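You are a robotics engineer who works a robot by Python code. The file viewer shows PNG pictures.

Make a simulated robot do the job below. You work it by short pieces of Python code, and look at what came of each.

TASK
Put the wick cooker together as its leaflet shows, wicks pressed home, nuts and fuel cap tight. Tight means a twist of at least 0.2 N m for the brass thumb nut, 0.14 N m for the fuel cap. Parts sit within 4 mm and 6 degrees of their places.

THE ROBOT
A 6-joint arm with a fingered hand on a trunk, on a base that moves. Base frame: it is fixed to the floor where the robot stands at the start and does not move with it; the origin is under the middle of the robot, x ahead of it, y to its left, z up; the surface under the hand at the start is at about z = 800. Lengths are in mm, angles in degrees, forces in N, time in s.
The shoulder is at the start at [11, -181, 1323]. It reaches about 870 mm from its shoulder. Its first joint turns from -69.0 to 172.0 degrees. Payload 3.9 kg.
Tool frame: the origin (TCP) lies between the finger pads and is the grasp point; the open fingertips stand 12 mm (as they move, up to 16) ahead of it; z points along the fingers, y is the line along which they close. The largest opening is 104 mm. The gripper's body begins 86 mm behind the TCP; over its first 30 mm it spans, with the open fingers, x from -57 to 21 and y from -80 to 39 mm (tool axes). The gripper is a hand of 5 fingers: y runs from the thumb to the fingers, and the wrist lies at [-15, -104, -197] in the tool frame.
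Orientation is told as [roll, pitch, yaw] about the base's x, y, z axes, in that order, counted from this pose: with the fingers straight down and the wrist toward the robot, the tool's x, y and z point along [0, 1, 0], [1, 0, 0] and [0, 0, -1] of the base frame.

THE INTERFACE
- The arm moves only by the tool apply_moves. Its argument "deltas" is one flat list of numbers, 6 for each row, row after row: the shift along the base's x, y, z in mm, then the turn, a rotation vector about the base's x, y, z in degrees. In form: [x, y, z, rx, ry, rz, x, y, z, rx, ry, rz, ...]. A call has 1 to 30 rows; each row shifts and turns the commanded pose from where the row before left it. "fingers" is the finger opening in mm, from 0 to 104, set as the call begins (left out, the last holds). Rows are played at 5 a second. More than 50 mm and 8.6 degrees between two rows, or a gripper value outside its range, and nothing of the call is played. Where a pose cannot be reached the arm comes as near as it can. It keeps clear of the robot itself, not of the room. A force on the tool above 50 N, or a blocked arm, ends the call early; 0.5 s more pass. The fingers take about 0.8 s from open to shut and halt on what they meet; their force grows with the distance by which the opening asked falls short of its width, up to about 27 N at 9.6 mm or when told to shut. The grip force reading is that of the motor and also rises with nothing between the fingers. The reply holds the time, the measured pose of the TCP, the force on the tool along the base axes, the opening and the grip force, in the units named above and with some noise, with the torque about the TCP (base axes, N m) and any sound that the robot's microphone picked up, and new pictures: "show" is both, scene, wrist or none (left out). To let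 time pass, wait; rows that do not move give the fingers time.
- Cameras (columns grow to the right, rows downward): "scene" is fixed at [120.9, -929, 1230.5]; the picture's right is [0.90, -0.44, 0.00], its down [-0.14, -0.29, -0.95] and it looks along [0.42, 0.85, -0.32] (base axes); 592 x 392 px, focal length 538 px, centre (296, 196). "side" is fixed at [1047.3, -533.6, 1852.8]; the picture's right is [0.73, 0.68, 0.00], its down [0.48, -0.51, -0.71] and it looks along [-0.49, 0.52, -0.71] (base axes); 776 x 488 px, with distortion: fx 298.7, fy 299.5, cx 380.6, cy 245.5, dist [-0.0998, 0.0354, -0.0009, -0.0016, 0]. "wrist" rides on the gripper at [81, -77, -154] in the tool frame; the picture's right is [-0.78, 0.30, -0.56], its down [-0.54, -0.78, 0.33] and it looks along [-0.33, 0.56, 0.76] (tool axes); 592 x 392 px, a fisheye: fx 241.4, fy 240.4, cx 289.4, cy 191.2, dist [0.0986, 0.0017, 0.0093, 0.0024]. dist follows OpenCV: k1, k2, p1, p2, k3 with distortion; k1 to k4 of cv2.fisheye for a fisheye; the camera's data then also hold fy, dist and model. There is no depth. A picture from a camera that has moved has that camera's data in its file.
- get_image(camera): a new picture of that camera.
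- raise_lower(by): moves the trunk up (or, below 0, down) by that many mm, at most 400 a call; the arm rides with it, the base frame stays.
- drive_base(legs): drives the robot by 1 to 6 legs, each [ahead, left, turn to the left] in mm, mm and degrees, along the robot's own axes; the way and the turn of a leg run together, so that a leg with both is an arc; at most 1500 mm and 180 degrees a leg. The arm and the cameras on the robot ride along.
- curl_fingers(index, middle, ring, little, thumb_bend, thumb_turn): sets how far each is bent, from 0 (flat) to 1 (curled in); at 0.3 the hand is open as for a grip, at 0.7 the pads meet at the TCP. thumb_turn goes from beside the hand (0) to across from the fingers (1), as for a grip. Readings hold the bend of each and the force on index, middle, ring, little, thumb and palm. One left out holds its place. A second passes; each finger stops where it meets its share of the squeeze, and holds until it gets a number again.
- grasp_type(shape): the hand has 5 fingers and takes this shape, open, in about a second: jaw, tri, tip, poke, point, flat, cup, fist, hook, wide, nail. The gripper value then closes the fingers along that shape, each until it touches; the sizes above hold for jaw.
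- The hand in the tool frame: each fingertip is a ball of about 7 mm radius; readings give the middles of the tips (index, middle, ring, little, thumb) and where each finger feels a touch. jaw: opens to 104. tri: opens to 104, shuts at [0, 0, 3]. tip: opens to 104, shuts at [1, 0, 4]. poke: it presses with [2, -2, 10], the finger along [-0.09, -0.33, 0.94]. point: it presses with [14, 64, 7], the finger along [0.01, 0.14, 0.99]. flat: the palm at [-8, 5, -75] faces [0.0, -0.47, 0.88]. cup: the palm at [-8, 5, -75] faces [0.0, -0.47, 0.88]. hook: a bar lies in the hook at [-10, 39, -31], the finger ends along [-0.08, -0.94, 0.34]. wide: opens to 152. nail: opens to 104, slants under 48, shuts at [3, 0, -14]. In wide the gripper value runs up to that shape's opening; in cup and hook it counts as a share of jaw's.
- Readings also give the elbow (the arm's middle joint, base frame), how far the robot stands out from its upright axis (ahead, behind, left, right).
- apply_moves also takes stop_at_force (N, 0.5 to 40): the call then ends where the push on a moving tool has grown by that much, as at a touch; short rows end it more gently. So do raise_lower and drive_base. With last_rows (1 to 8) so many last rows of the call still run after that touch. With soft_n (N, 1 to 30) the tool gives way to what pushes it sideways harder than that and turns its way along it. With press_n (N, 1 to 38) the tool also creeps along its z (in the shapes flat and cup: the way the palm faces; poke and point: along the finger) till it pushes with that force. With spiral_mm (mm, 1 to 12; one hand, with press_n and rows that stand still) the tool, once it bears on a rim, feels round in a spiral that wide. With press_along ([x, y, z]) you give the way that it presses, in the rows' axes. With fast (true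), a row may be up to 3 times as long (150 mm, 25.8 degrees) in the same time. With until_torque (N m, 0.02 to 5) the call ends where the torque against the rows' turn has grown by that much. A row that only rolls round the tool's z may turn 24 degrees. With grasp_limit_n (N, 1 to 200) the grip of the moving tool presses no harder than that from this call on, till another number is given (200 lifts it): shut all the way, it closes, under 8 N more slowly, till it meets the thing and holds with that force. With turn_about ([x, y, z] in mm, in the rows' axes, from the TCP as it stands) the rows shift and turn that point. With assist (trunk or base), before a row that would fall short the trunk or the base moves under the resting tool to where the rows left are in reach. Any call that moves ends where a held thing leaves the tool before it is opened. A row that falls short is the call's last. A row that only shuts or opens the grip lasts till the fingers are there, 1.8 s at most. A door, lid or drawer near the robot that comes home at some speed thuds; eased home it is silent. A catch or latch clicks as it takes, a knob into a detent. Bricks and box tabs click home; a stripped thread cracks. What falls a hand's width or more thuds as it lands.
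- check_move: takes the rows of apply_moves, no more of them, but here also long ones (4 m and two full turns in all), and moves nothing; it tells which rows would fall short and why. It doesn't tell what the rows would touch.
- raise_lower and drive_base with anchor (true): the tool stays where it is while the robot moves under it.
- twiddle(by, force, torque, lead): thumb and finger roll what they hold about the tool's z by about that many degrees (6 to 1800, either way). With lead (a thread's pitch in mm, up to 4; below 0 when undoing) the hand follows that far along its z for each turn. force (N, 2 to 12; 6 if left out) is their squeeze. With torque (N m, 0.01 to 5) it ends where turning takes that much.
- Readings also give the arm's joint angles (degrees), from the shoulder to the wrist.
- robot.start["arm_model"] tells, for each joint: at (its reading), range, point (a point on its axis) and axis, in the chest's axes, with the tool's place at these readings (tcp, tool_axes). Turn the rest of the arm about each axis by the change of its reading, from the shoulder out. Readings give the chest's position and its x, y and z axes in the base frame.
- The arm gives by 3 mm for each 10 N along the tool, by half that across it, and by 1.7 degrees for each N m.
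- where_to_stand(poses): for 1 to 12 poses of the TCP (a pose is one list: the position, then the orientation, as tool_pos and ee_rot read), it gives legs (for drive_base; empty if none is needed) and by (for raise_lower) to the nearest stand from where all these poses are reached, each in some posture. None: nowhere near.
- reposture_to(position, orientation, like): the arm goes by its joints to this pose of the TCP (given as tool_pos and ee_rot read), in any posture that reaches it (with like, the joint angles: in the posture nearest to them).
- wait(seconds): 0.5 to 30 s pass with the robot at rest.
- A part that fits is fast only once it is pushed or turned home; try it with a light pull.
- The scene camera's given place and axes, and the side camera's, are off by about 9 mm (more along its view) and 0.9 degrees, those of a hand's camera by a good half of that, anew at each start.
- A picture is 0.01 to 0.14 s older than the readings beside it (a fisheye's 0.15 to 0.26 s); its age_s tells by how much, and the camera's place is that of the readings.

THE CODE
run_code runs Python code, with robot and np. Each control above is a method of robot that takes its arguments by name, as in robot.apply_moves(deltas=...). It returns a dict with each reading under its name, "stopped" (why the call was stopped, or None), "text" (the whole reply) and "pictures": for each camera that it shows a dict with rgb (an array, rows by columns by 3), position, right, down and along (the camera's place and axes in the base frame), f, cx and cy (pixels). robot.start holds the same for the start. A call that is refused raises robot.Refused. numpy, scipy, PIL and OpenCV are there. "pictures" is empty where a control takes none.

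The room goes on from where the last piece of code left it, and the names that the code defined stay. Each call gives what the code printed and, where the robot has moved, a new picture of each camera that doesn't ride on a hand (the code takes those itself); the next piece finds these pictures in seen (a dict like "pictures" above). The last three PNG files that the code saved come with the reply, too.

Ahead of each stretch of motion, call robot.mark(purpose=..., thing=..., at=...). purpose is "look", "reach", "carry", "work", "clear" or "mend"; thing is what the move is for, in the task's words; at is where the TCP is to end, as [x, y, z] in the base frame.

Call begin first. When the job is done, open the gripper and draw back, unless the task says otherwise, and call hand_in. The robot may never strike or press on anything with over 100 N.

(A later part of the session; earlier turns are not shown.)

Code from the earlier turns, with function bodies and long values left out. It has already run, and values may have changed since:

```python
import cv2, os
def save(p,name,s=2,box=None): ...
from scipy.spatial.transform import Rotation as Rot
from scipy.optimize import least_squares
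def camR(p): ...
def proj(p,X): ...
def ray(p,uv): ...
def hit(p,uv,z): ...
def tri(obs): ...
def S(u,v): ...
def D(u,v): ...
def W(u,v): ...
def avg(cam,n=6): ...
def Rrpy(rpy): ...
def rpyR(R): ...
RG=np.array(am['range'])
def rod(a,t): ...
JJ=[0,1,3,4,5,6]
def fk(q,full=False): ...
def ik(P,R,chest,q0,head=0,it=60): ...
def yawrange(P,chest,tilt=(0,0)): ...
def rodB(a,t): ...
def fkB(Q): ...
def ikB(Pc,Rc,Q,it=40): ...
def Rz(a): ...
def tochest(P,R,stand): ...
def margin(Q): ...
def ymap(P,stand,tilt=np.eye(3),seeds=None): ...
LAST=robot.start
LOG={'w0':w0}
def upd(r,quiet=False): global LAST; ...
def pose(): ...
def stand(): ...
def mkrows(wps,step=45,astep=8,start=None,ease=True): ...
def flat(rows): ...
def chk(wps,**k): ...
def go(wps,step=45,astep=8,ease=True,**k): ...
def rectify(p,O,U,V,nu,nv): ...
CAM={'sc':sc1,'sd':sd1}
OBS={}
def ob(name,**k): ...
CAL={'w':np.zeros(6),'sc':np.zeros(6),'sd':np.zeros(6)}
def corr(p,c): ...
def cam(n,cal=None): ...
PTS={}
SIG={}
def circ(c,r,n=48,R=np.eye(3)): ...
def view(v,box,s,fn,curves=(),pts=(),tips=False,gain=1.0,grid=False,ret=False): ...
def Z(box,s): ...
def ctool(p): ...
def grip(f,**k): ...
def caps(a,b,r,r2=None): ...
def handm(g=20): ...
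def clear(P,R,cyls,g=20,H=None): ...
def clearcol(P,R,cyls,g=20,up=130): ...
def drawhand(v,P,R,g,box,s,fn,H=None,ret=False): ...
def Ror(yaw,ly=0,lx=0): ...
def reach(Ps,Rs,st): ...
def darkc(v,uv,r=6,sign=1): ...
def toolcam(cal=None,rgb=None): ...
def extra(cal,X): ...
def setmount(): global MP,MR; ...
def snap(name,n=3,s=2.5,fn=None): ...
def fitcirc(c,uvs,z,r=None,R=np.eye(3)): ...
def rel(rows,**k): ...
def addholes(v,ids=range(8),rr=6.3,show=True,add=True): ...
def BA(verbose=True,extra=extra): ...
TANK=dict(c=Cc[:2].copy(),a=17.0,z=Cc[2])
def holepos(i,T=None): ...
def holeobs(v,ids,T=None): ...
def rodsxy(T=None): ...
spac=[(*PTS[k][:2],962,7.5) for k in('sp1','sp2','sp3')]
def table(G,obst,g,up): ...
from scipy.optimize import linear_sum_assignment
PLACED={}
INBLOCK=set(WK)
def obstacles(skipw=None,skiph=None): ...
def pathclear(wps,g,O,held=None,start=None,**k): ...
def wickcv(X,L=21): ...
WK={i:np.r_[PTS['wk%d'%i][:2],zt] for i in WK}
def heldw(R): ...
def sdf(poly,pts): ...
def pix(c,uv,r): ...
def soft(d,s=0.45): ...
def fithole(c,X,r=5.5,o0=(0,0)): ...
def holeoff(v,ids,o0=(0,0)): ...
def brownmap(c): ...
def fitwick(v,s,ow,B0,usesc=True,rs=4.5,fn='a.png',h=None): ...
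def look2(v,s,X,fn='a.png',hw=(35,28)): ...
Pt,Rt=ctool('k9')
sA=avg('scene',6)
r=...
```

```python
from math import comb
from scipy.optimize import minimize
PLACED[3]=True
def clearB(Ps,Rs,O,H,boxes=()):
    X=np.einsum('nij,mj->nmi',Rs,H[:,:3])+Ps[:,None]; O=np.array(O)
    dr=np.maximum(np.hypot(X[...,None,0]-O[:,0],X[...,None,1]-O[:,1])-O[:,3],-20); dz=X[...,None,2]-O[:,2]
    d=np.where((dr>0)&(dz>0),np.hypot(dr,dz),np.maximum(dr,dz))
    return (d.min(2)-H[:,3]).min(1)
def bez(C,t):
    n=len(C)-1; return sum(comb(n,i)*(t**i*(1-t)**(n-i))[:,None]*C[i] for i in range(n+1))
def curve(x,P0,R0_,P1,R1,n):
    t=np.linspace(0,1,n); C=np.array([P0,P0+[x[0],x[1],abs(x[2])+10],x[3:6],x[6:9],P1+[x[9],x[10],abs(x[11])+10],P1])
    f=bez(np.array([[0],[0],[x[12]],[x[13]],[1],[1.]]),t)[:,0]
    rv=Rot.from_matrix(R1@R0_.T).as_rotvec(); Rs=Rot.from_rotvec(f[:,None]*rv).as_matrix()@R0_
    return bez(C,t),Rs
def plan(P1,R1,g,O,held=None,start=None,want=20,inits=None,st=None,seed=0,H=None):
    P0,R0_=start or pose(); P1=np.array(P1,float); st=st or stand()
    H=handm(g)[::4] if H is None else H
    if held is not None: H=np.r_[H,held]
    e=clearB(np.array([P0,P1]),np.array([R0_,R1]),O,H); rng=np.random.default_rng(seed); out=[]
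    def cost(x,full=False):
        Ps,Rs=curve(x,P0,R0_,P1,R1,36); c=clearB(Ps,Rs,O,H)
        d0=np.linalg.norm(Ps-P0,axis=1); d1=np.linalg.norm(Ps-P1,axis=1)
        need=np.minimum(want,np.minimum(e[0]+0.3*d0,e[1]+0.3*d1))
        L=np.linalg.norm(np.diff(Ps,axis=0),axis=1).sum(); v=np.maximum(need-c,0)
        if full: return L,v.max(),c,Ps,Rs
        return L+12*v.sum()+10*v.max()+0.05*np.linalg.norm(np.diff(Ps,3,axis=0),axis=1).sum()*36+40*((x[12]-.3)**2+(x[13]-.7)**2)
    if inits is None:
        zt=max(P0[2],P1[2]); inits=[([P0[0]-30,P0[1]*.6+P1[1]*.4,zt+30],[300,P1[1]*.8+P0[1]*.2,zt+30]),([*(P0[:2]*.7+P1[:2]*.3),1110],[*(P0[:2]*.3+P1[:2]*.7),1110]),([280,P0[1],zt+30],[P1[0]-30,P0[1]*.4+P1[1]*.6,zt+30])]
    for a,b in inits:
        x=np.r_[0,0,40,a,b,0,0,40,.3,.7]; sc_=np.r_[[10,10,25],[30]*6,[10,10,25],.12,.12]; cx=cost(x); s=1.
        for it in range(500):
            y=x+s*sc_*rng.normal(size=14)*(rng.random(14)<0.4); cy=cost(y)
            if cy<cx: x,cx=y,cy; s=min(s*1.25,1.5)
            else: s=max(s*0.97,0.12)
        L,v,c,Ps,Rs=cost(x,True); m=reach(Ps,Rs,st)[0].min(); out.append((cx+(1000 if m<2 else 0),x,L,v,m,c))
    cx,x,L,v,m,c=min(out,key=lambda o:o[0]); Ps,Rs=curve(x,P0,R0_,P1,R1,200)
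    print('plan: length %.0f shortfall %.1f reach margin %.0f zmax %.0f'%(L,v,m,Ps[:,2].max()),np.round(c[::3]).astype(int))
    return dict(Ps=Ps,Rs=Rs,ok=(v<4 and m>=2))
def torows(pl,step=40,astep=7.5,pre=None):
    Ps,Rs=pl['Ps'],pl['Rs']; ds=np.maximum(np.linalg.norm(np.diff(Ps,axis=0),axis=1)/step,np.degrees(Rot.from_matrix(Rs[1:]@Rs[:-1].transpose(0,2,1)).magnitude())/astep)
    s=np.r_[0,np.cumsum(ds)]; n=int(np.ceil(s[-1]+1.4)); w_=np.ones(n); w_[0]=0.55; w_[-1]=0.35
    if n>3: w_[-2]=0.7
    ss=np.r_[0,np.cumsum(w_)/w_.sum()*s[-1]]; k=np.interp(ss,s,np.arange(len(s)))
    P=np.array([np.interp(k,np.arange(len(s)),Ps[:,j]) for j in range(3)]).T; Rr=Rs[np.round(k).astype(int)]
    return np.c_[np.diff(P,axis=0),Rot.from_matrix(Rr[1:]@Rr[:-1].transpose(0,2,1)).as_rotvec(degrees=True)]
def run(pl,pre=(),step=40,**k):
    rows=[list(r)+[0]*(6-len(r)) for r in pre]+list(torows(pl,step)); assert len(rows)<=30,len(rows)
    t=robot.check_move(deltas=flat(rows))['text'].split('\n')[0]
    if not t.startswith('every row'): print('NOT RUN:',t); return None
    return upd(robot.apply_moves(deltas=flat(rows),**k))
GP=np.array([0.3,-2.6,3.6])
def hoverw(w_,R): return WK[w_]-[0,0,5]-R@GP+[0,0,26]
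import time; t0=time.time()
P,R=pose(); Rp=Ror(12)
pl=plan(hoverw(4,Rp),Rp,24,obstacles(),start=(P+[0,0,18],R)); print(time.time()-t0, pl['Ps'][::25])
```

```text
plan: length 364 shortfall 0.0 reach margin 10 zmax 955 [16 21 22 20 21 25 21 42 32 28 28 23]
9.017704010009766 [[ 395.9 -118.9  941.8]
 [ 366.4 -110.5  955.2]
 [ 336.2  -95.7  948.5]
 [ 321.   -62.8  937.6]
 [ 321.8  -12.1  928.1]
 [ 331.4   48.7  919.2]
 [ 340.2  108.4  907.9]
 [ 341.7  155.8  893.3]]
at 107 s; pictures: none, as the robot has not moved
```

```python
def fitblock(v,w_,fn='a.png'):
    c=cam(v); X0=WK[w_]
    def poly(X): return proj(c,np.r_[circ(X,5,20),circ(X-[0,0,22],5,20)])
    a=c['rgb'].astype(float); m=brownmap(c); X=X0.copy()
    for it in range(2):
        pl=poly(X); pt=pix(c,pl.mean(0),24); pt=pt[sdf(pl,pt)<3.0]
        e=proj(c,[X,X-[0,0,16]]); u=e[1]-e[0]; pt=pt[(pt-e[0])@u/(u@u)<1]; y=m[pt[:,1],pt[:,0]]
        s=least_squares(lambda x:(x[2]+(x[3]-x[2])*soft(sdf(poly(np.r_[x[:2],X0[2]]),pt),0.6)-y)/0.012,np.r_[X[:2],np.percentile(y,90),np.percentile(y,15)],loss='soft_l1'); X=np.r_[s.x[:2],X0[2]]
    uv=proj(c,X)[0]; view(v,(uv[0]-35,uv[1]-35,uv[0]+35,uv[1]+35),10,fn,wickcv(X,22),tips=True,gain=1.4)
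    print('  wick top',X,'vs map',X-X0,'rms',np.sqrt(np.mean(s.fun**2)).round(2)); return X
robot.mark(purpose='reach',thing='wick',at=[float(v) for v in hoverw(4,Rp)-[0,0,26]])
r=run(pl,pre=[[0,0,0],[0,0,6],[0,0,12]],fingers=24); print(r.get('heard'))
p=snap('m1'); X=fitblock('m1',4); Pt,Rt=ctool('m1'); print(Pt,rpyR(Rt))
sA=avg('scene',4); view(sA,(205,185,305,245),8,'b.png',gain=1.3)
```

```text
NOT RUN: would fall short: row 12, 13, 14 (row 12: the arm would meet the robot's body; short by 15.0 mm and 0.0 degrees; another posture of the arm reaches the last pose; with assist the robot looks for a place from which the rows are in reach)
Traceback (most recent call last):
  File "code47", line 13, in <module>
    r=run(pl,pre=[[0,0,0],[0,0,6],[0,0,12]],fingers=24); print(r.get('heard'))
                                                               ^^^^^
AttributeError: 'NoneType' object has no attribute 'get'
at 107 s; pictures: scene, side
```

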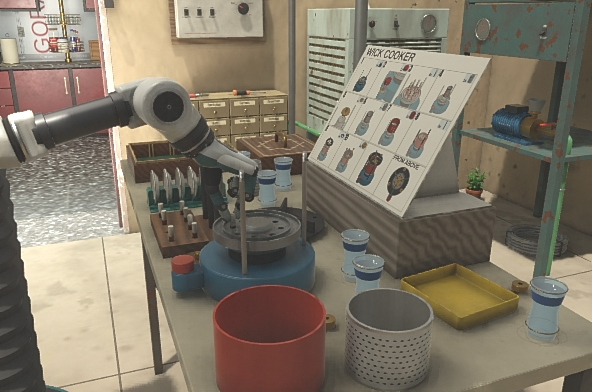

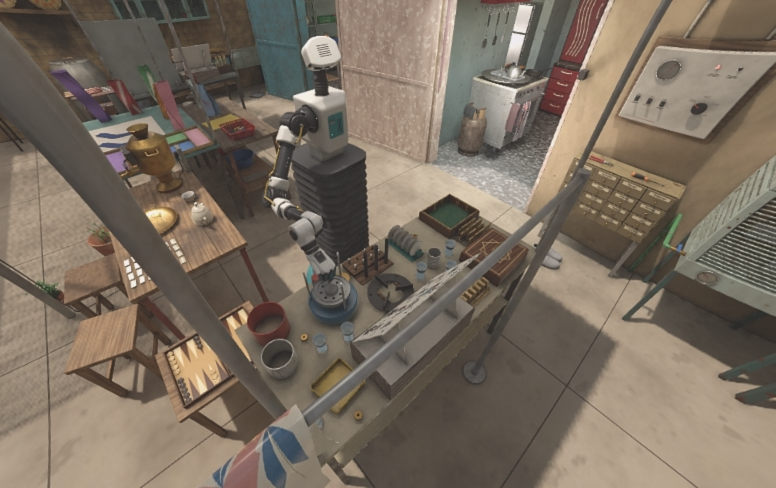

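```python
def can(P,R,via=None):
    P0,R0_=pose(); rows=[]
    for p_,r_ in (via or [([330,-60,960],Ror(10))])+[(P,R)]:
        rows.append(np.r_[np.array(p_)-P0,Rot.from_matrix(r_@R0_.T).as_rotvec(degrees=True)]); P0,R0_=np.array(p_,float),r_
    t=robot.check_move(deltas=flat(rows))['text'].split('\n')[0]; return t
for w_,os_ in ((4,[(12,0),(25,0),(40,0),(55,0)]),(3,[(0,0),(20,0)]),(8,[(30,-30),(45,-30),(60,-30),(75,-30)]),(7,[(20,-30),(40,-30),(55,-30)]),(6,[(-100,0),(-80,0),(-60,0)]),(5,[(-100,0),(-50,0)])):
    for o in os_:
        R=Ror(*o); s=''
        for dz in(-26,35):
            P=hoverw(w_,R)+[0,0,dz]; m,Q=reach([P],[R],stand()); t=can(P,R); s+=' | %s %s'%(Q[0].round(),'ok' if t.startswith('every') else t[26:85])
        print(w_,o,s)
```

```text
4 (12, 0)  | [  1. -12.   0. 106.  -2. -71. -16.] ow 2: the arm would meet the robot's body; short by 62.0 mm | [  5. -14.   0. 114.  -4. -83. -16.] ow 2: the arm would meet the robot's body; short by 47.0 mm
4 (25, 0)  | [  3.  -7.   0. 106.   9. -76. -27.] ow 2: the arm would meet the robot's body; short by 37.0 mm | [  6.  -8.   0. 114.   8. -87. -25.] ow 2: the arm would meet the robot's body; short by 24.0 mm
4 (40, 0)  | [  5.  -2.   0. 105.  21. -81. -38.] ok | [  8.  -3.   0. 113.  21. -92. -34.] ok
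4 (55, 0)  | [  9.   1.   0. 102.  31. -88. -50.] ok | [ 12.   2.   0. 110.  32. -97. -44.] ok
3 (0, 0)  | [ -0.  -7.   0. 107.  -5. -70.  -2.] ow 2: the arm would meet the robot's body; short by 37.0 mm | [  3.  -8.   0. 115.  -6. -81.  -4.] ow 2: the arm would meet the robot's body; short by 27.0 mm
3 (20, 0)  | [  1.   1.   0. 108.  13. -74. -20.] ok | [  4.   1.   0. 116.  13. -85. -17.] ok
8 (30, -30)  | [  2. -20.   0.  96. -21. -52. -43.] ow 2: the arm would meet the robot's body; short by 100.0 m | [  5. -23.   0. 105. -22. -63. -47.] ow 2: the arm would meet the robot's body; short by 87.0 mm
8 (45, -30)  | [  2. -15.   0. 101.  -3. -58. -61.] ow 2: the arm would meet the robot's body; short by 82.0 mm | [  5. -17.   0. 110.  -5. -69. -61.] ow 2: the arm would meet the robot's body; short by 66.0 mm
8 (60, -30)  | [  3.  -8.   0. 104.  14. -66. -74.] ow 2: the arm would meet the robot's body; short by 47.0 mm | [  5.  -9.   0. 112.  12. -76. -72.] ow 2: the arm would meet the robot's body; short by 32.0 mm
8 (75, -30)  | [  5.  -1.   0. 103.  30. -73. -86.] ok | [  7.  -1.   0. 111.  28. -82. -80.] ok
7 (20, -30)  | [  3. -16.   0.  95. -26. -53. -29.] ow 2: the arm would meet the robot's body; short by 71.0 mm | [  5. -18.   0. 105. -26. -63. -35.] ow 2: the arm would meet the robot's body; short by 58.0 mm
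7 (40, -30)  | [  1.  -9.   0. 102.  -1. -58. -54.] ow 2: the arm would meet the robot's body; short by 46.0 mm | [  4. -10.   0. 111.  -3. -69. -54.] ow 2: the arm would meet the robot's body; short by 34.0 mm
7 (55, -30)  | [  2.  -1.   0. 105.  16. -63. -68.] ow 2: the arm would meet the robot's body; short by 7.0 mm  | [  4.  -2.   0. 113.  15. -74. -64.] ok
6 (-100, 0)  | [ 25. -11.   0.  65. -46. -99. 101.] ok | [  27.  -12.    0.   74.  -48. -106.   94.] ok
6 (-80, 0)  | [ 19. -11.   0.  75. -47. -88.  82.] ow 2: the arm would meet the robot's body; short by 20.0 mm | [ 21. -12.   0.  83. -48. -96.  75.] ow 2: the arm would meet the robot's body; short by 23.0 mm
6 (-60, 0)  | [ 13. -10.   0.  84. -42. -79.  62.] ow 2: the arm would meet the robot's body; short by 8.0 mm  | [ 16. -11.   0.  92. -43. -87.  55.] ow 2: the arm would meet the robot's body; short by 14.0 mm
5 (-100, 0)  | [ 24.  -5.   0.  67. -41. -98.  98.] ok | [  26.   -6.    0.   76.  -43. -106.   91.] ok
5 (-50, 0)  | [ 10.  -2.   0.  89. -30. -75.  51.] ok | [ 13.  -2.   0.  98. -30. -85.  46.] ok
at 107 s; pictures: scene, side
```

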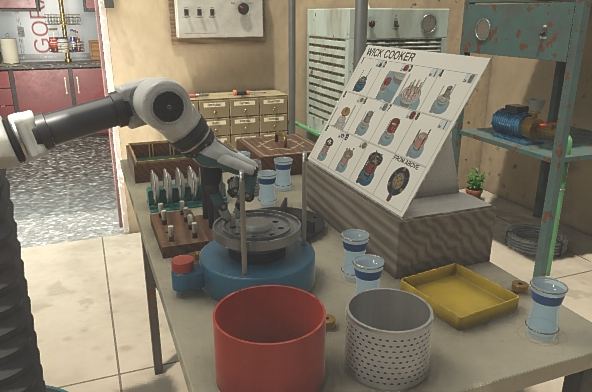

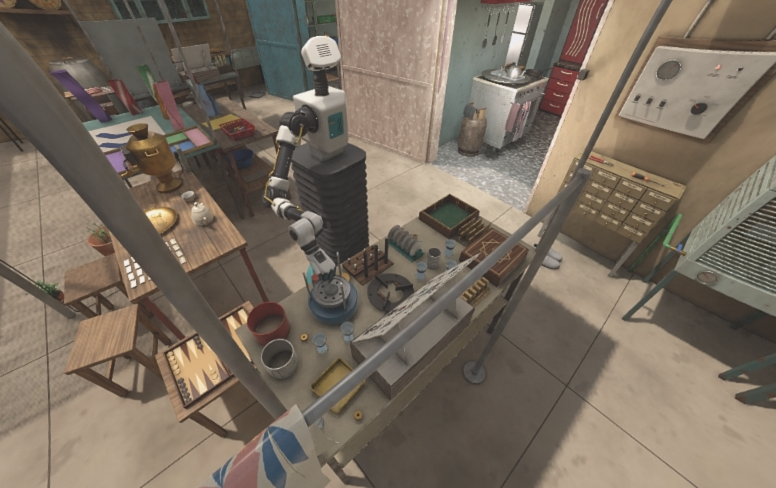

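```python
def margin(Q): return np.minimum(np.minimum(Q-RG[:,0],RG[:,1]-Q)[:,JJ].min(1),Q[:,1]+0.3*np.maximum(Q[:,0],0)+2.5)
leans=[(ly,lx) for ly in(-30,-25,-20,-10,0,10,20) for lx in(-15,0,10)]; ys=np.arange(-110,101,10)
cand=[(y,*l) for l in leans for y in ys]; RC=np.array([Ror(*c_) for c_ in cand])
def table(G,obst,g,up,st):
    H=handm(g)[::2]; Ps=G-RC@GP
    cl=np.min([clearB(Ps+[0,0,d],RC,obst,H) for d in range(0,up+1,20)],0)
    m=np.minimum(reach(Ps,RC,st)[0],reach(Ps+[0,0,up],RC,st)[0]); return cl.reshape(len(leans),-1),m.reshape(len(leans),-1)
def assign(st,hs,ws):
    TH={i:table(holepos(i)+[0,0,19],rodsxy(),24,80,st) for i in hs}; TW={i:table(WK[i]-[0,0,5],rodsxy()+spac,24,60,st) for i in ws}
    best={};M=np.zeros((len(hs),len(ws)))
    for a_,h in enumerate(hs):
        for b_,w_ in enumerate(ws):
            b=(-1e9,)
            for li,l in enumerate(leans):
                a=np.minimum(TH[h][0][li],18)-100*(TH[h][1][li]<6); c_=np.minimum(TW[w_][0][li],16)-100*(TW[w_][1][li]<4)
                s=a[:,None]+c_[None,:]-0.03*np.abs(ys[:,None]-ys[None,:])-0.01*np.abs(ys[:,None])-0.12*abs(l[0])-0.3*abs(l[1])
                i,j=np.unravel_index(s.argmax(),s.shape)
                if s[i,j]>b[0]: b=(float(round(s[i,j],1)),l,'place',int(ys[i]),int(TH[h][0][li][i]),int(TH[h][1][li][i]),'pick',int(ys[j]),int(TW[w_][0][li][j]),int(TW[w_][1][li][j]))
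            best[h,w_]=b; M[a_,b_]=b[0]
    I,J=linear_sum_assignment(-M); print(st,'total',M[I,J].sum().round(1))
    for i,j in zip(I,J): print('  hole',hs[i],'wick',ws[j],best[hs[i],ws[j]])
    return best
for st in (stand(),(-80,410,0,0),(-60,400,10,0)): assign(st,[0,1,2,4,5,6,7],[1,3,4,5,6,7,8])
```

```text
(-102.4, 332.7, -0.3, -0.7999999999999545) total 219.8
  hole 0 wick 5 (33.0, (0, 0), 'place', -100, 24, 19, 'pick', -100, 21, 4)
  hole 1 wick 4 (33.5, (0, 0), 'place', 50, 18, 21, 'pick', 50, 21, 5)
  hole 2 wick 3 (33.7, (0, 0), 'place', 30, 21, 32, 'pick', 30, 25, 7)
  hole 4 wick 7 (29.7, (-30, 0), 'place', 70, 20, 50, 'pick', 70, 16, 9)
  hole 5 wick 6 (28.5, (-25, 0), 'place', 10, 22, 40, 'pick', 90, 18, 25)
  hole 6 wick 8 (28.5, (-25, 0), 'place', 10, 23, 39, 'pick', 90, 16, 10)
  hole 7 wick 1 (32.9, (0, 0), 'place', -50, 19, 34, 'pick', -30, 48, 4)
(-80, 410, 0, 0) total 225.6
  hole 0 wick 6 (33.1, (0, 0), 'place', -90, 19, 26, 'pick', -90, 18, 6)
  hole 1 wick 3 (33.2, (0, 0), 'place', 0, 17, 42, 'pick', 0, 44, 13)
  hole 2 wick 4 (33.9, (0, 0), 'place', 10, 18, 44, 'pick', 10, 39, 7)
  hole 4 wick 8 (29.8, (-30, 0), 'place', 60, 26, 58, 'pick', 60, 16, 10)
  hole 5 wick 7 (29.6, (-30, 0), 'place', 20, 18, 51, 'pick', 40, 16, 9)
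  hole 6 wick 1 (32.5, (-10, 0), 'place', -30, 20, 42, 'pick', -30, 38, 14)
  hole 7 wick 5 (33.5, (0, 0), 'place', -50, 19, 39, 'pick', -50, 19, 15)
(-60, 400, 10, 0) total 216.0
  hole 0 wick 7 (33.1, (0, 0), 'place', -90, 19, 14, 'pick', -90, 21, 4)
  hole 1 wick 4 (33.5, (0, 0), 'place', 50, 18, 34, 'pick', 50, 21, 18)
  hole 2 wick 5 (30.9, (0, 0), 'place', 40, 20, 41, 'pick', -50, 19, 25)
  hole 4 wick 3 (29.1, (-10, 10), 'place', 70, 20, 43, 'pick', 70, 34, 18)
  hole 5 wick 8 (24.8, (-20, 10), 'place', -20, 19, 42, 'pick', 100, 19, 26)
  hole 6 wick 1 (32.5, (-10, 0), 'place', -30, 20, 54, 'pick', -30, 38, 21)
  hole 7 wick 6 (32.1, (10, 0), 'place', -70, 18, 37, 'pick', -70, 20, 14)
at 107 s; pictures: none, as the robot has not moved
```

```python
Rp=Ror(12); P,R=pose(); dB=np.array([22,77,0.])
pl=plan(hoverw(4,Rp)+[0,0,8]-dB,Rp,24,obstacles(),start=(P+[0,0,18],R))
r=run(pl,pre=[[0,0,0],[0,0,6],[0,0,12]],fingers=24) if pl['ok'] else None
if r:
    print(r.get('heard'))
    r=upd(robot.drive_base(legs=[[22,77,0]])); print(stand())
    p=snap('m1'); X=fitblock('m1',4); Pt,Rt=ctool('m1'); print(Pt,rpyR(Rt))
    sA=avg('scene',4); view(sA,(205,185,305,245),8,'b.png',gain=1.3)
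```

```text
plan: length 286 shortfall 0.0 reach margin 8 zmax 955 [16 21 23 21 21 20 24 27 24 35 37 41]
t 110.5 P [317.2, 105.5, 892.2] rpy [-0.4, -0.3, 11.7] F [0.4, 0.3, -1.1] M [0.0, -0.01, 0.02] gap 25.0 gf 0.1 stop None
None
t 112.2 P [338.3, 180.7, 890.6] rpy [-0.4, 0.0, 12.2] F [-0.2, 0.2, -0.1] M [-0.04, -0.01, 0.01] gap 25.0 gf 0.1 stop None
(-79.5, 411.3, -0.4, -2.2999999999999545)
  wick top [335.3 178.8 855.9] vs map [-1.1 -4.8  0. ] rms 0.64
[339.7 180.7 892.3] [-0.3 -0.  12.3]
at 112 s; pictures: scene, side, a.png, b.png
```

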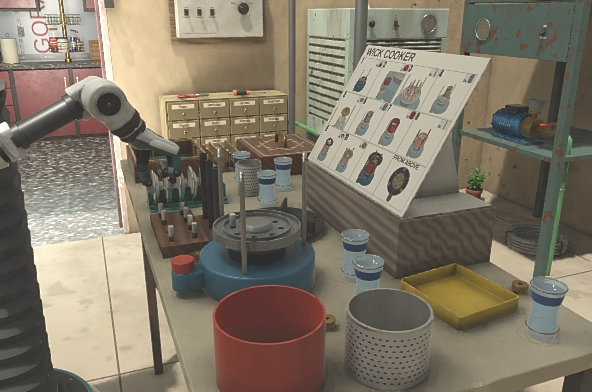

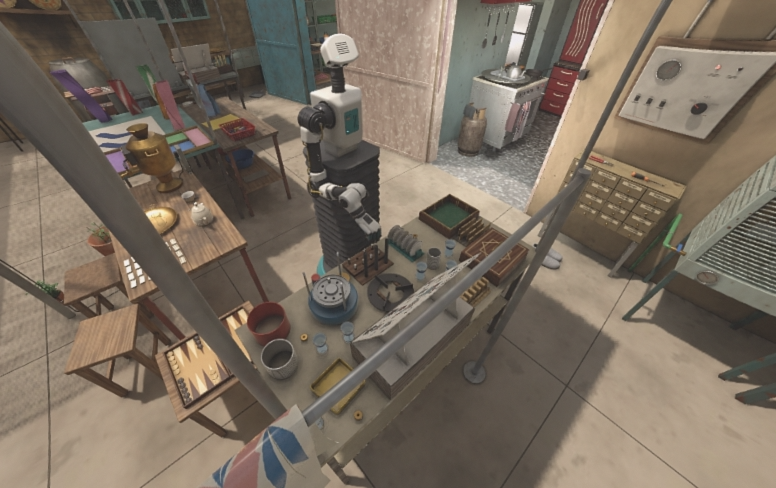

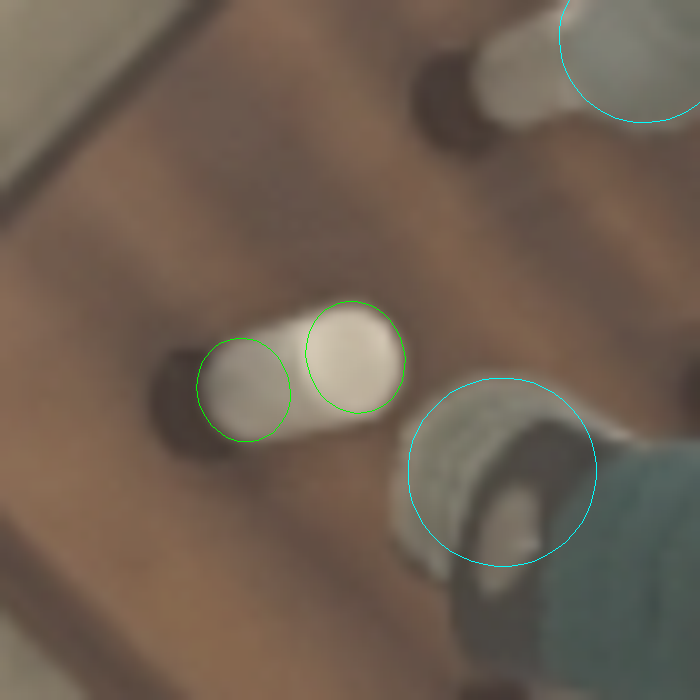

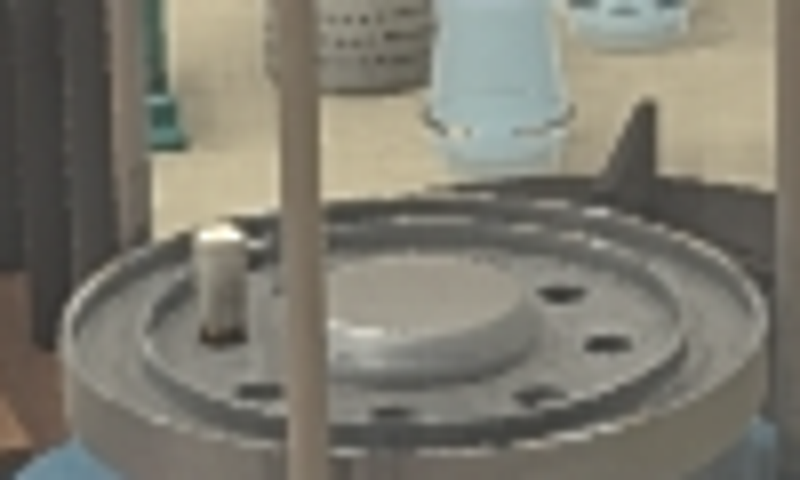

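```python
cv=sum([wickcv(WK[i],22) for i in INBLOCK],[])+[circ(PTS[k],7.5) for k in('sp1','sp2','sp3')]
view('m1',(0,0,592,392),2.6,'a.png',cv,[PTS[k] for k in('leafBR','leafBL','rodB','rodC','rodA','small','nut3','rh3')],gain=1.2)
Pt,Rt=ctool('m1'); tp=[Pt+Rt@np.array(t) for t in LAST['fingertips']]
view(sA,(130,150,200,250),10,'b.png',cv,tp,gain=1.3)
```

```text
at 112 s; pictures: a.png, b.png
```

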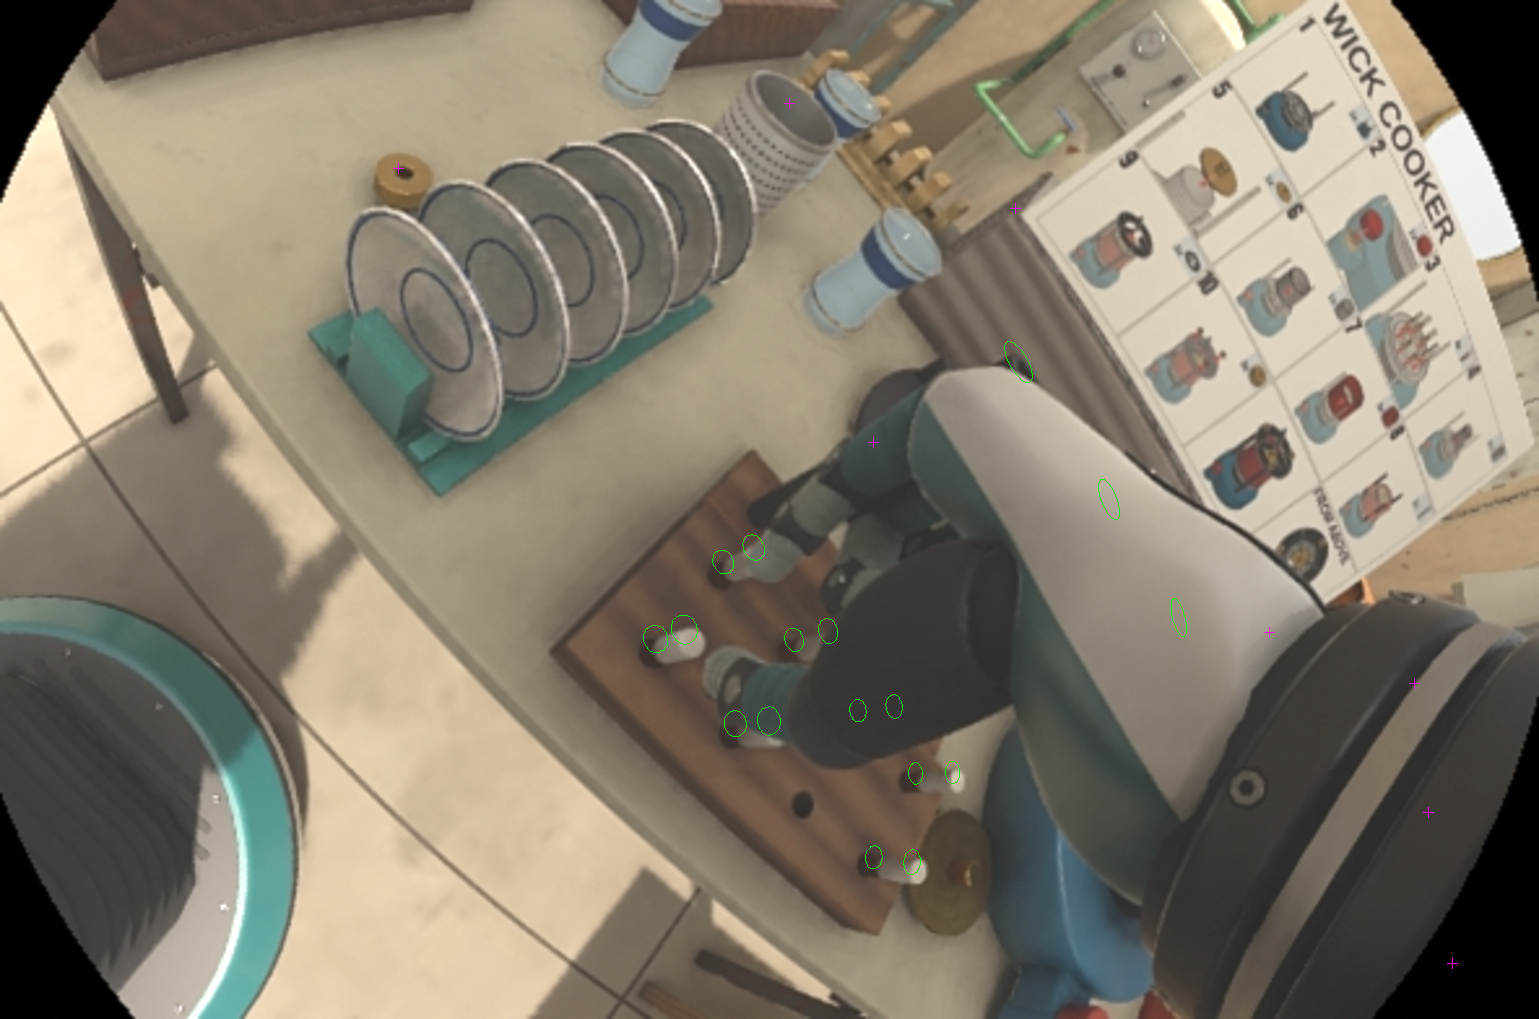

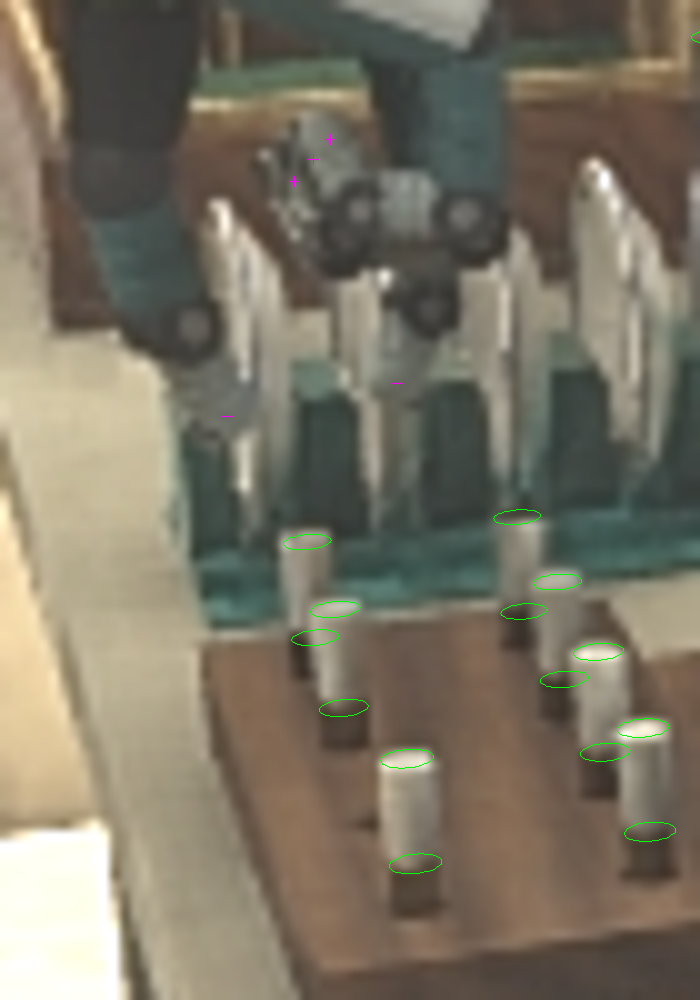

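```python
STAND={'w0':0,'w1':1,'w1b':1,'w2':2,'w3':2,'w4':2,'w5':2}
for n in LOG:
    if n not in STAND: STAND[n]=4 if n=='m1' else 3
CUR=4; SOFF={s:np.zeros(3) for s in range(5)}; SXY={0:(2,-4),1:(-1,337),2:(1,708),3:(-102,333),4:(-80,411)}
setmount(); print(MP)
for n,p in LOG.items():
    p['rawpos']=p.get('rawpos',np.array(p['position'])); q=dict(p); q['position']=p['rawpos']
    p['position']=p['rawpos']+0.5*(p['tool_read'][0]-ctool(q)[0]); p['tool']=ctool(p)
def shift(p,s,so=None):
    o=(so or SOFF)[s]; H=Rz(o[2]); c=np.r_[SXY[s],0]; q=dict(p); q['position']=H@(np.array(p['position'])-c)+c+np.r_[o[:2],0]
    for k in('right','down','along'): q[k]=H@np.array(p[k])
    return q
def cam(n,cal=None,so=None):
    cal=cal or CAL
    if isinstance(n,dict):
        k='w' if n.get('model')=='fisheye' else ('sd' if n.get('model')=='radial' else 'sc'); return corr(n,cal[k])
    if n in CAM: return corr(CAM[n],cal[n])
    q=shift(LOG[n],STAND[n],so); q['tool']=ctool_(q); return corr(q,cal['w'])
def ctool_(p):
    R=camR(p).T@MR; u,_,v=np.linalg.svd(R); R=u@v; return np.array(p['position'])-R@MP,R
def ctool(n): return ctool_(shift(LOG[n],STAND[n]))
def pose():
    o=SOFF[CUR]; H=Rz(o[2]); c=np.r_[SXY[CUR],0]; return H@(np.array(LAST['tool_pos'],float)-c)+c+np.r_[o[:2],0],Rrpy(LAST['ee_rot'])
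def snap(name,n=3,s=2.5,fn=None):
    robot.get_image(camera='wrist'); p=avg('wrist',n); p['tool_read']=(np.array(LAST['tool_pos'],float),Rrpy(LAST['ee_rot'])); p['rawpos']=np.array(p['position'])
    p['position']=p['rawpos']+0.5*(p['tool_read'][0]-ctool_(p)[0]); p['tips']=LAST['fingertips']; LOG[name]=p; STAND[name]=CUR; p['tool']=ctool(name)
    if fn: save(p,fn,s)
    return p
def drive(legs,**k):
    global CUR
    r=upd(robot.drive_base(legs=legs,**k)); CUR+=1; SOFF[CUR]=SOFF[CUR-1].copy(); SXY[CUR]=tuple(r['robot x, y, heading'][:2]); print(stand()); return r
def toolcam(cal=None,rgb=None):
    q=dict(LOG['w3']); q['position']=MP; q['right'],q['down'],q['along']=MR
    if rgb is not None: q['rgb']=rgb
    return corr(q,(cal or CAL)['w'])
VS=np.array([.55,.55,.55,.08,.08,.08])
def BA(verbose=False,extra=extra):
    names=[n for n in OBS if len(OBS[n])>1]; views=sorted({c for n in names for c in OBS[n]}); wv=[v for v in views if v not in CAM]
    ss=sorted({STAND[v] for v in wv}-{3}); n0=18+3*len(ss); n1=n0+6*len(wv)
    X0=np.array([tri([(cam(c),uv) for c,uv in OBS[n].items()])[0] for n in names])
    idx={v:[i for i,n in enumerate(names) if v in OBS[n]] for v in views}
    uvs={v:np.array([OBS[names[i]][v] for i in idx[v]]) for v in views}
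    sg={v:np.array([SIG.get((names[i],v),SIG.get(names[i],0.5)) for i in idx[v]])[:,None] for v in views}
    def f(x,out=False):
        cal={'w':x[:6],'sc':x[6:12],'sd':x[12:18]}; so=dict(zip(ss,x[18:n0].reshape(-1,3))); so[3]=np.zeros(3); dv=x[n0:n1].reshape(-1,6); X=x[n1:].reshape(-1,3); res=[];o={}
        for v in views:
            c=corr(corr(shift(LOG[v],STAND[v],so),cal['w']),dv[wv.index(v)]) if v in wv else cam(v,cal)
            e=proj(c,X[idx[v]])-uvs[v]; res.append((e/sg[v]).ravel()); o[v]=e
        res+= [x[:6]/np.array([4,4,5,.4,.4,.4]),x[6:12]/np.array([8,8,12,.7,.7,.7]),x[12:18]/np.array([8,8,12,.7,.7,.7]),(dv/VS).ravel(),(x[18:n0].reshape(-1,3)/[4,4,.25]).ravel()]
        if extra: res.append(extra(cal,dict(zip(names,X))))
        return o if out else np.concatenate(res)
    x0=np.r_[CAL['w'],CAL['sc'],CAL['sd'],np.ravel([SOFF[s] for s in ss]),np.zeros(6*len(wv)),X0.ravel()]
    s=least_squares(f,x0,loss='soft_l1',f_scale=2,x_scale='jac',max_nfev=14); x=s.x
    CAL.update({'w':x[:6],'sc':x[6:12],'sd':x[12:18]}); PTS.update(dict(zip(names,x[n1:].reshape(-1,3)))); SOFF.update(dict(zip(ss,x[18:n0].reshape(-1,3))))
    with np.printoptions(precision=2): print(CAL); print(SOFF); print({v:d[:3] for v,d in zip(wv,x[n0:n1].reshape(-1,6))})
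    o=f(x,True)
    for i,n in enumerate(names):
        e={v:tuple(float(a) for a in np.round(o[v][idx[v].index(i)],1)) for v in OBS[n]}
        if verbose or max(np.abs(list(e.values())).ravel())>1.3: print(n,PTS[n],e)
z_=Z((0,0),2.6)
ob('nut3',m1=z_(405,173)); ob('leafBL',m1=z_(1021,213)); ob('small',m1=z_(793,107)); ob('wk4',m1=proj(cam('m1'),X)[0]); ob('wk1',m1=z_(918,871)); ob('wk5',m1=z_(958,780)); SIG[('wk1','m1')]=SIG[('wk5','m1')]=1
ob('sp2',k4=W(171,82)); ob('sp3',k4=W(303,191)); ob('rodC',k4=W(712,384)); ob('knob',k4=W(370,621)); ob('wk1',k4=W(158,577)); ob('wk5',k4=W(242,482)); ob('wk6',k4=W(157,410)); ob('wk7',k4=W(81,340)); ob('leafTR',k4=W(1251,69)); ob('rh2',k4=W(531,176)); ob('leafBR',k4=W(934,341))
for v,ids,o0 in(('k4',[0,1,2],(.7,.8)),('w9',[3,4,5],(-2,2)),('k9',[1,2],(1.5,.6)),('k5',[1,2],(-.8,1.2))):
    for i in ids:
        o,q=fithole(cam(v),holepos(i),o0=o0); ob('G%d'%i,**{v:proj(cam(v),holepos(i))[0]+o}); SIG['G%d'%i]=0.3
def extra2(cal,X):
    e=[extra(cal,X)]
    for i in range(3): e.append((X['G%d'%i]-X['H%d'%i])/[1,1,0.2])
    e.append([(X['wk%d'%i][2]-np.mean([X['wk%d'%j][2] for j in range(1,9)]))/0.4 for i in range(1,9)])
    return np.concatenate(e)
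t0=time.time(); BA(extra=extra2); print(time.time()-t0)
for k in PTS:
    if k[:2] in('wk','sp','ro','kn','nu','sm') or k[0] in 'HG': print(k,PTS[k],end='; ')
```

```text
[  82.1  -76.2 -155.2]
Traceback (most recent call last):
  File "code52", line 72, in <module>
    t0=time.time(); BA(extra=extra2); print(time.time()-t0)
                    ~~^^^^^^^^^^^^^^
  File "code52", line 54, in BA
    s=least_squares(f,x0,loss='soft_l1',f_scale=2,x_scale='jac',max_nfev=14); x=s.x
  File "code52", line 51, in f
    if extra: res.append(extra(cal,dict(zip(names,X))))
                         ~~~~~^^^^^^^^^^^^^^^^^^^^^^^^
  File "code52", line 69, in extra2
    for i in range(3): e.append((X['G%d'%i]-X['H%d'%i])/[1,1,0.2])
                                 ~^^^^^^^^^
KeyError: 'G0'
at 112 s; pictures: none, as the robot has not moved
```

```python
for i in(3,4,5): ob('H%d'%i,w9=OBS['G%d'%i]['w9']); SIG[('H%d'%i,'w9')]=0.9; del OBS['G%d'%i]
del OBS['G0']
def extra2(cal,X):
    e=[extra(cal,X)]
    for i in(1,2): e.append((X['G%d'%i]-X['H%d'%i])/[.7,.7,0.2])
    e.append([(X['wk%d'%i][2]-np.mean([X['wk%d'%j][2] for j in range(1,9)]))/0.4 for i in range(1,9)])
    return np.concatenate(e)
t0=time.time(); BA(extra=extra2); print(time.time()-t0)
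for k in PTS:
    if k[:2] in('wk','sp','ro','kn','nu','sm') or k[0] in 'HG': print(k,PTS[k],end='; ')
print(extra(CAL,None))
```

```text
{'w': array([-1.51,  4.76,  3.41,  0.35,  0.06, -0.5 ]), 'sc': array([-15.  ,  -9.12, -12.36,  -0.04,   0.44,   0.05]), 'sd': array([ 1.14, -1.58,  9.87, -0.18,  0.49, -0.08])}
{0: array([ 0.51, -0.54,  0.15]), 1: array([ 0.25, -1.64,  0.1 ]), 2: array([ 0.6 ,  0.1 , -0.02]), 3: array([0., 0., 0.]), 4: array([0.93, 2.99, 0.07])}
{'k1': array([ 0.6 , -0.1 , -0.84]), 'k4': array([-0.3 , -0.56,  0.75]), 'k5': array([0.26, 0.05, 0.02]), 'k9': array([-0.42,  0.16, -0.04]), 'm1': array([-0.11, -0.  ,  0.11]), 'w0': array([ 0.07, -0.04, -0.07]), 'w1': array([ 0.25, -0.11, -0.31]), 'w2': array([0.19, 0.27, 0.33]), 'w3': array([-0.32, -0.01, -0.25]), 'w6': array([0.04, 0.35, 0.28]), 'w7': array([-0.77,  0.59, -0.03]), 'w8': array([-0.29, -0.34,  0.09]), 'w9': array([ 0.77, -0.62,  0.05])}
leafBR [ 655.6 -237.4  915.1] {'sc': (0.2, -0.6), 'sd': (0.9, 0.5), 'w0': (-1.4, -1.3), 'w1': (-0.2, -0.2), 'w6': (1.3, 1.3), 'k1': (-2.3, -1.3), 'k4': (2.3, 3.7)}
wk1 [323.1  45.8 855.2] {'w1': (-0.5, 1.6), 'sc': (-0.6, -0.2), 'w6': (-0.1, -0.2), 'w7': (0.2, 0.2), 'm1': (0.4, -0.3), 'k4': (0.2, -1.6)}
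21.80671787261963
rodA [ 377.2 -211.2 1021.4]; rodB [ 514.2 -148.3 1024.3]; rodC [ 393.   -62.6 1025.3]; nut1 [ 463.2 -321.5  812.9]; nut2 [ 809.5 -371.3  812.7]; small [595.9 317.7 883.7]; nut3 [420.7 406.6 813.8]; sp1 [433.3 173.3 959. ]; sp2 [428.1 114.1 958.8]; sp3 [422.5  54.6 959. ]; wk1 [323.1  45.8 855.2]; wk5 [368.9  41.6 855.4]; wk6 [373.2  87.3 855.3]; wk7 [377.9 132.9 855.6]; wk8 [381.8 178.7 855.6]; wk4 [336.7 182.6 855.6]; wk3 [331.9 137.4 855.6]; wk2 [328.2  91.7 855.7]; H0 [ 466.5 -128.8  900.9]; H1 [ 446.4 -104.5  900.8]; H2 [ 415.2 -101.6  900.7]; H3 [ 391.3 -121.8  900.4]; H4 [ 388.2 -153.1  900.6]; H5 [ 408.3 -177.3  900.6]; H6 [ 439.7 -180.1  900.6]; H7 [ 463.8 -159.9  900.4]; knob [353.3 -29.3 824.9]; G1 [ 446.4 -104.5  900.8]; G2 [ 415.4 -101.2  900.7]; [ 0.4 -0.3  1.7  0.3 -0.1 -0.3 -1.5  0.2 -0.5  0.8 -0.8  0.5 -0.3 -0.1  1.   0.2]
at 112 s; pictures: none, as the robot has not moved
```

```python
Hs=np.array([PTS['H%d'%i] for i in range(8)]); TANK.update(c=Hs.mean(0)[:2],z=Hs.mean(0)[2],a=16.4); RH=41.0
WK={i:np.r_[PTS['wk%d'%i][:2],855.5] for i in WK}; spac=[(*PTS[k][:2],960,7.5) for k in('sp1','sp2','sp3')]
sA=avg('scene',10); o=holeoff(sA,[0,7,4]); OSC=(o[0][0]+o[7][0])/2; print(OSC)
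def descend(v,w_,R):
    X=fitblock(v,w_); Pt,Rt=ctool(v); d=X-[0,0,5]-(Pt+R@GP); rv=Rot.from_matrix(R@Rt.T).as_rotvec(degrees=True); print('  d',d,'rv',rv)
    if np.abs(rv).max()<0.5: rv=rv*0
    return rel([list(d*[1,1,0.5])+list(rv),[0,0,d[2]*0.35],[0,0,d[2]*0.15]])
def inpinch(v,w_):
    X=fitblock(v,w_); Pt,Rt=ctool(v); t=Rt.T@(X-[0,0,5]-Pt); print('  grasp point in tool',t,'want',GP); return t
descend('m1',4,Rp); snap('m2'); t=inpinch('m2',4)
```

```text
holes {0: ((-0.23, -0.01), 0.13), 7: ((-0.41, 0.04), 0.13), 4: ((-0.21, -0.07), 0.25)}
[-0.3  0. ]
  wick top [335.7 182.6 855.5] vs map [-0.9 -0.1  0. ] rms 0.67
  d [ -2.   -1.4 -37.3] rv [ 0.3  0.1 -0.3]
t 113.8 P [338.9, 180.3, 853.6] rpy [-0.4, -0.1, 12.2] F [0.8, -0.6, -0.3] M [0.0, 0.02, 0.03] gap 25.0 gf 0.2 stop None
  wick top [338.5 185.3 855.5] vs map [1.8 2.6 0. ] rms 0.92
  grasp point in tool [ 2.6 -0.9  3.2] want [ 0.3 -2.6  3.6]
at 114 s; pictures: scene, side, a.png
```

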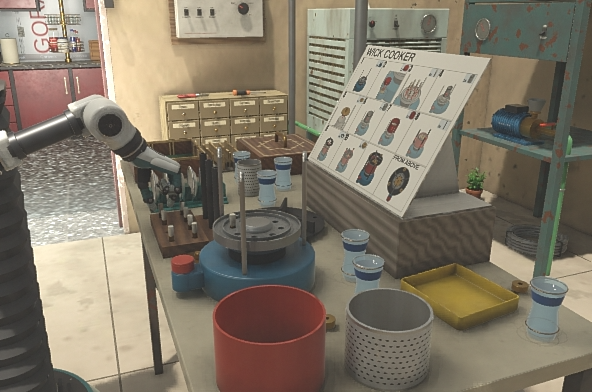

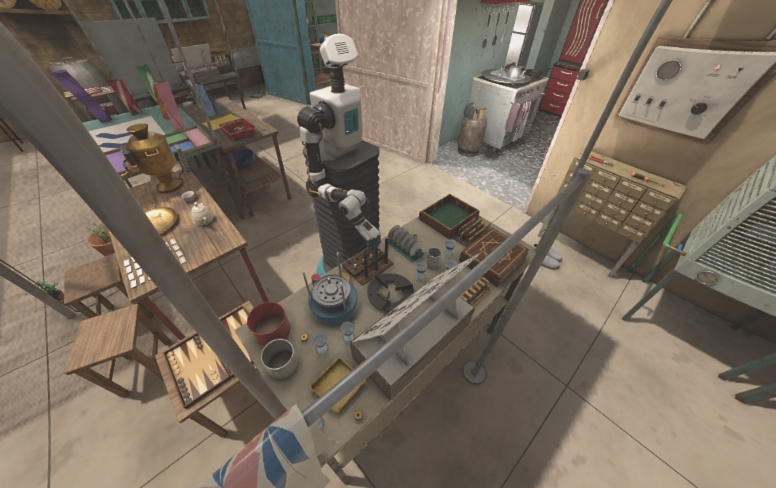

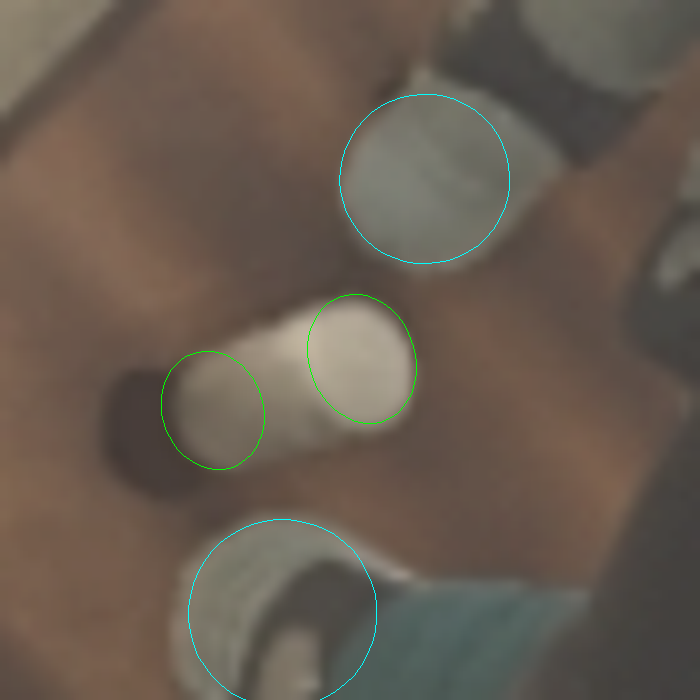

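```python
ref=LOG['m2']['rgb'].astype(np.float32).mean(2)
def flow(a,b,box):
    x0,y0,x1,y1=box; A=a[y0:y1,x0:x1];B=b[y0:y1,x0:x1]; w_=np.eye(2,3,dtype=np.float32)
    cv2.findTransformECC(A,B,w_,cv2.MOTION_TRANSLATION,(3,100,1e-6)); return w_[:,2]
for i in range(6):
    r=robot.get_image(camera='wrist'); q=r['pictures']['wrist']
    with np.printoptions(precision=2): print(q['age_s'],q['position'],flow(ref,q['rgb'].astype(np.float32).mean(2),(130,80,260,280)))
for n in('m1','m2'): print(n,LOG[n]['rawpos'],LOG[n]['tool_read'][0],ctool_(dict(LOG[n],position=LOG[n]['rawpos']))[0],LOG[n]['age_s'])
print(LAST['text'])
cv=sum([wickcv(WK[i],22) for i in INBLOCK],[])+[circ(PTS[k],7.5) for k in('sp1','sp2','sp3')]
view('m2',(0,0,592,392),2.6,'a.png',cv,[PTS[k] for k in('leafBR','leafBL','rodB','rodC','rodA','small','nut3','rh3')],gain=1.2)
```

```text
0.188 [ 246.4  243.7 1008.5] [ 0. -0.]
0.188 [ 246.4  243.7 1008.5] [0.   0.01]
0.188 [ 246.4  243.7 1008.5] [-0.  0.]
0.188 [ 246.4  243.7 1008.5] [-0.01 -0.  ]
0.188 [ 246.4  243.7 1008.5] [0. 0.]
0.188 [ 246.4  243.7 1008.5] [-0.   -0.01]
m1 [ 247.7  245.7 1046.7] [338.3 180.7 890.6] [339.9 180.7 892.1] 0.175
m2 [ 246.4  243.7 1008.5] [338.9 180.3 853.6] [338.4 178.5 853.9] 0.188
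clock: 113.8
tool_pos: [338.9, 180.3, 853.6]
ee_rot: [-0.4, -0.1, 12.2]
wrist_force: [0.8, -0.6, -0.3]
moment: [0.0, 0.02, 0.03]
finger_gap: 25.0
gripper_force: 0.2
shape: tip
bend: [0.6, 0.93, 0.95, 0.96, 0.6, 1.0]
finger forces: [0.0, 0.0, 0.0, 0.0, 0.1, 0.1]
fingertips: [[-0.2, 19.3, 3.9], [-8.1, -3.8, -47.0], [-25.6, -7.0, -56.0], [-35.5, -7.4, -62.3], [-0.8, -20.1, 3.1]]
joint angles: [-3.8, 4.8, 0.0, 112.5, 11.3, -71.8, -10.8]
elbow: [-62.8, 201.7, 990.5]
joints allow a turn about the tool's z of: [0.0, -90.0]
trunk travel left (down, up): [-425.0, 32.0]
robot x, y, heading: [-79.6, 411.0, -0.4]
stands out: [463.0, 310.0, 284.0, 303.0]
chest position: [-107.7, 407.5, 1322.1]
chest axes: [[1.0, -0.006, -0.0035], [0.0061, 1.0, 0.0022], [0.0035, -0.0022, 1.0]]
at 114 s; pictures: a.png
```

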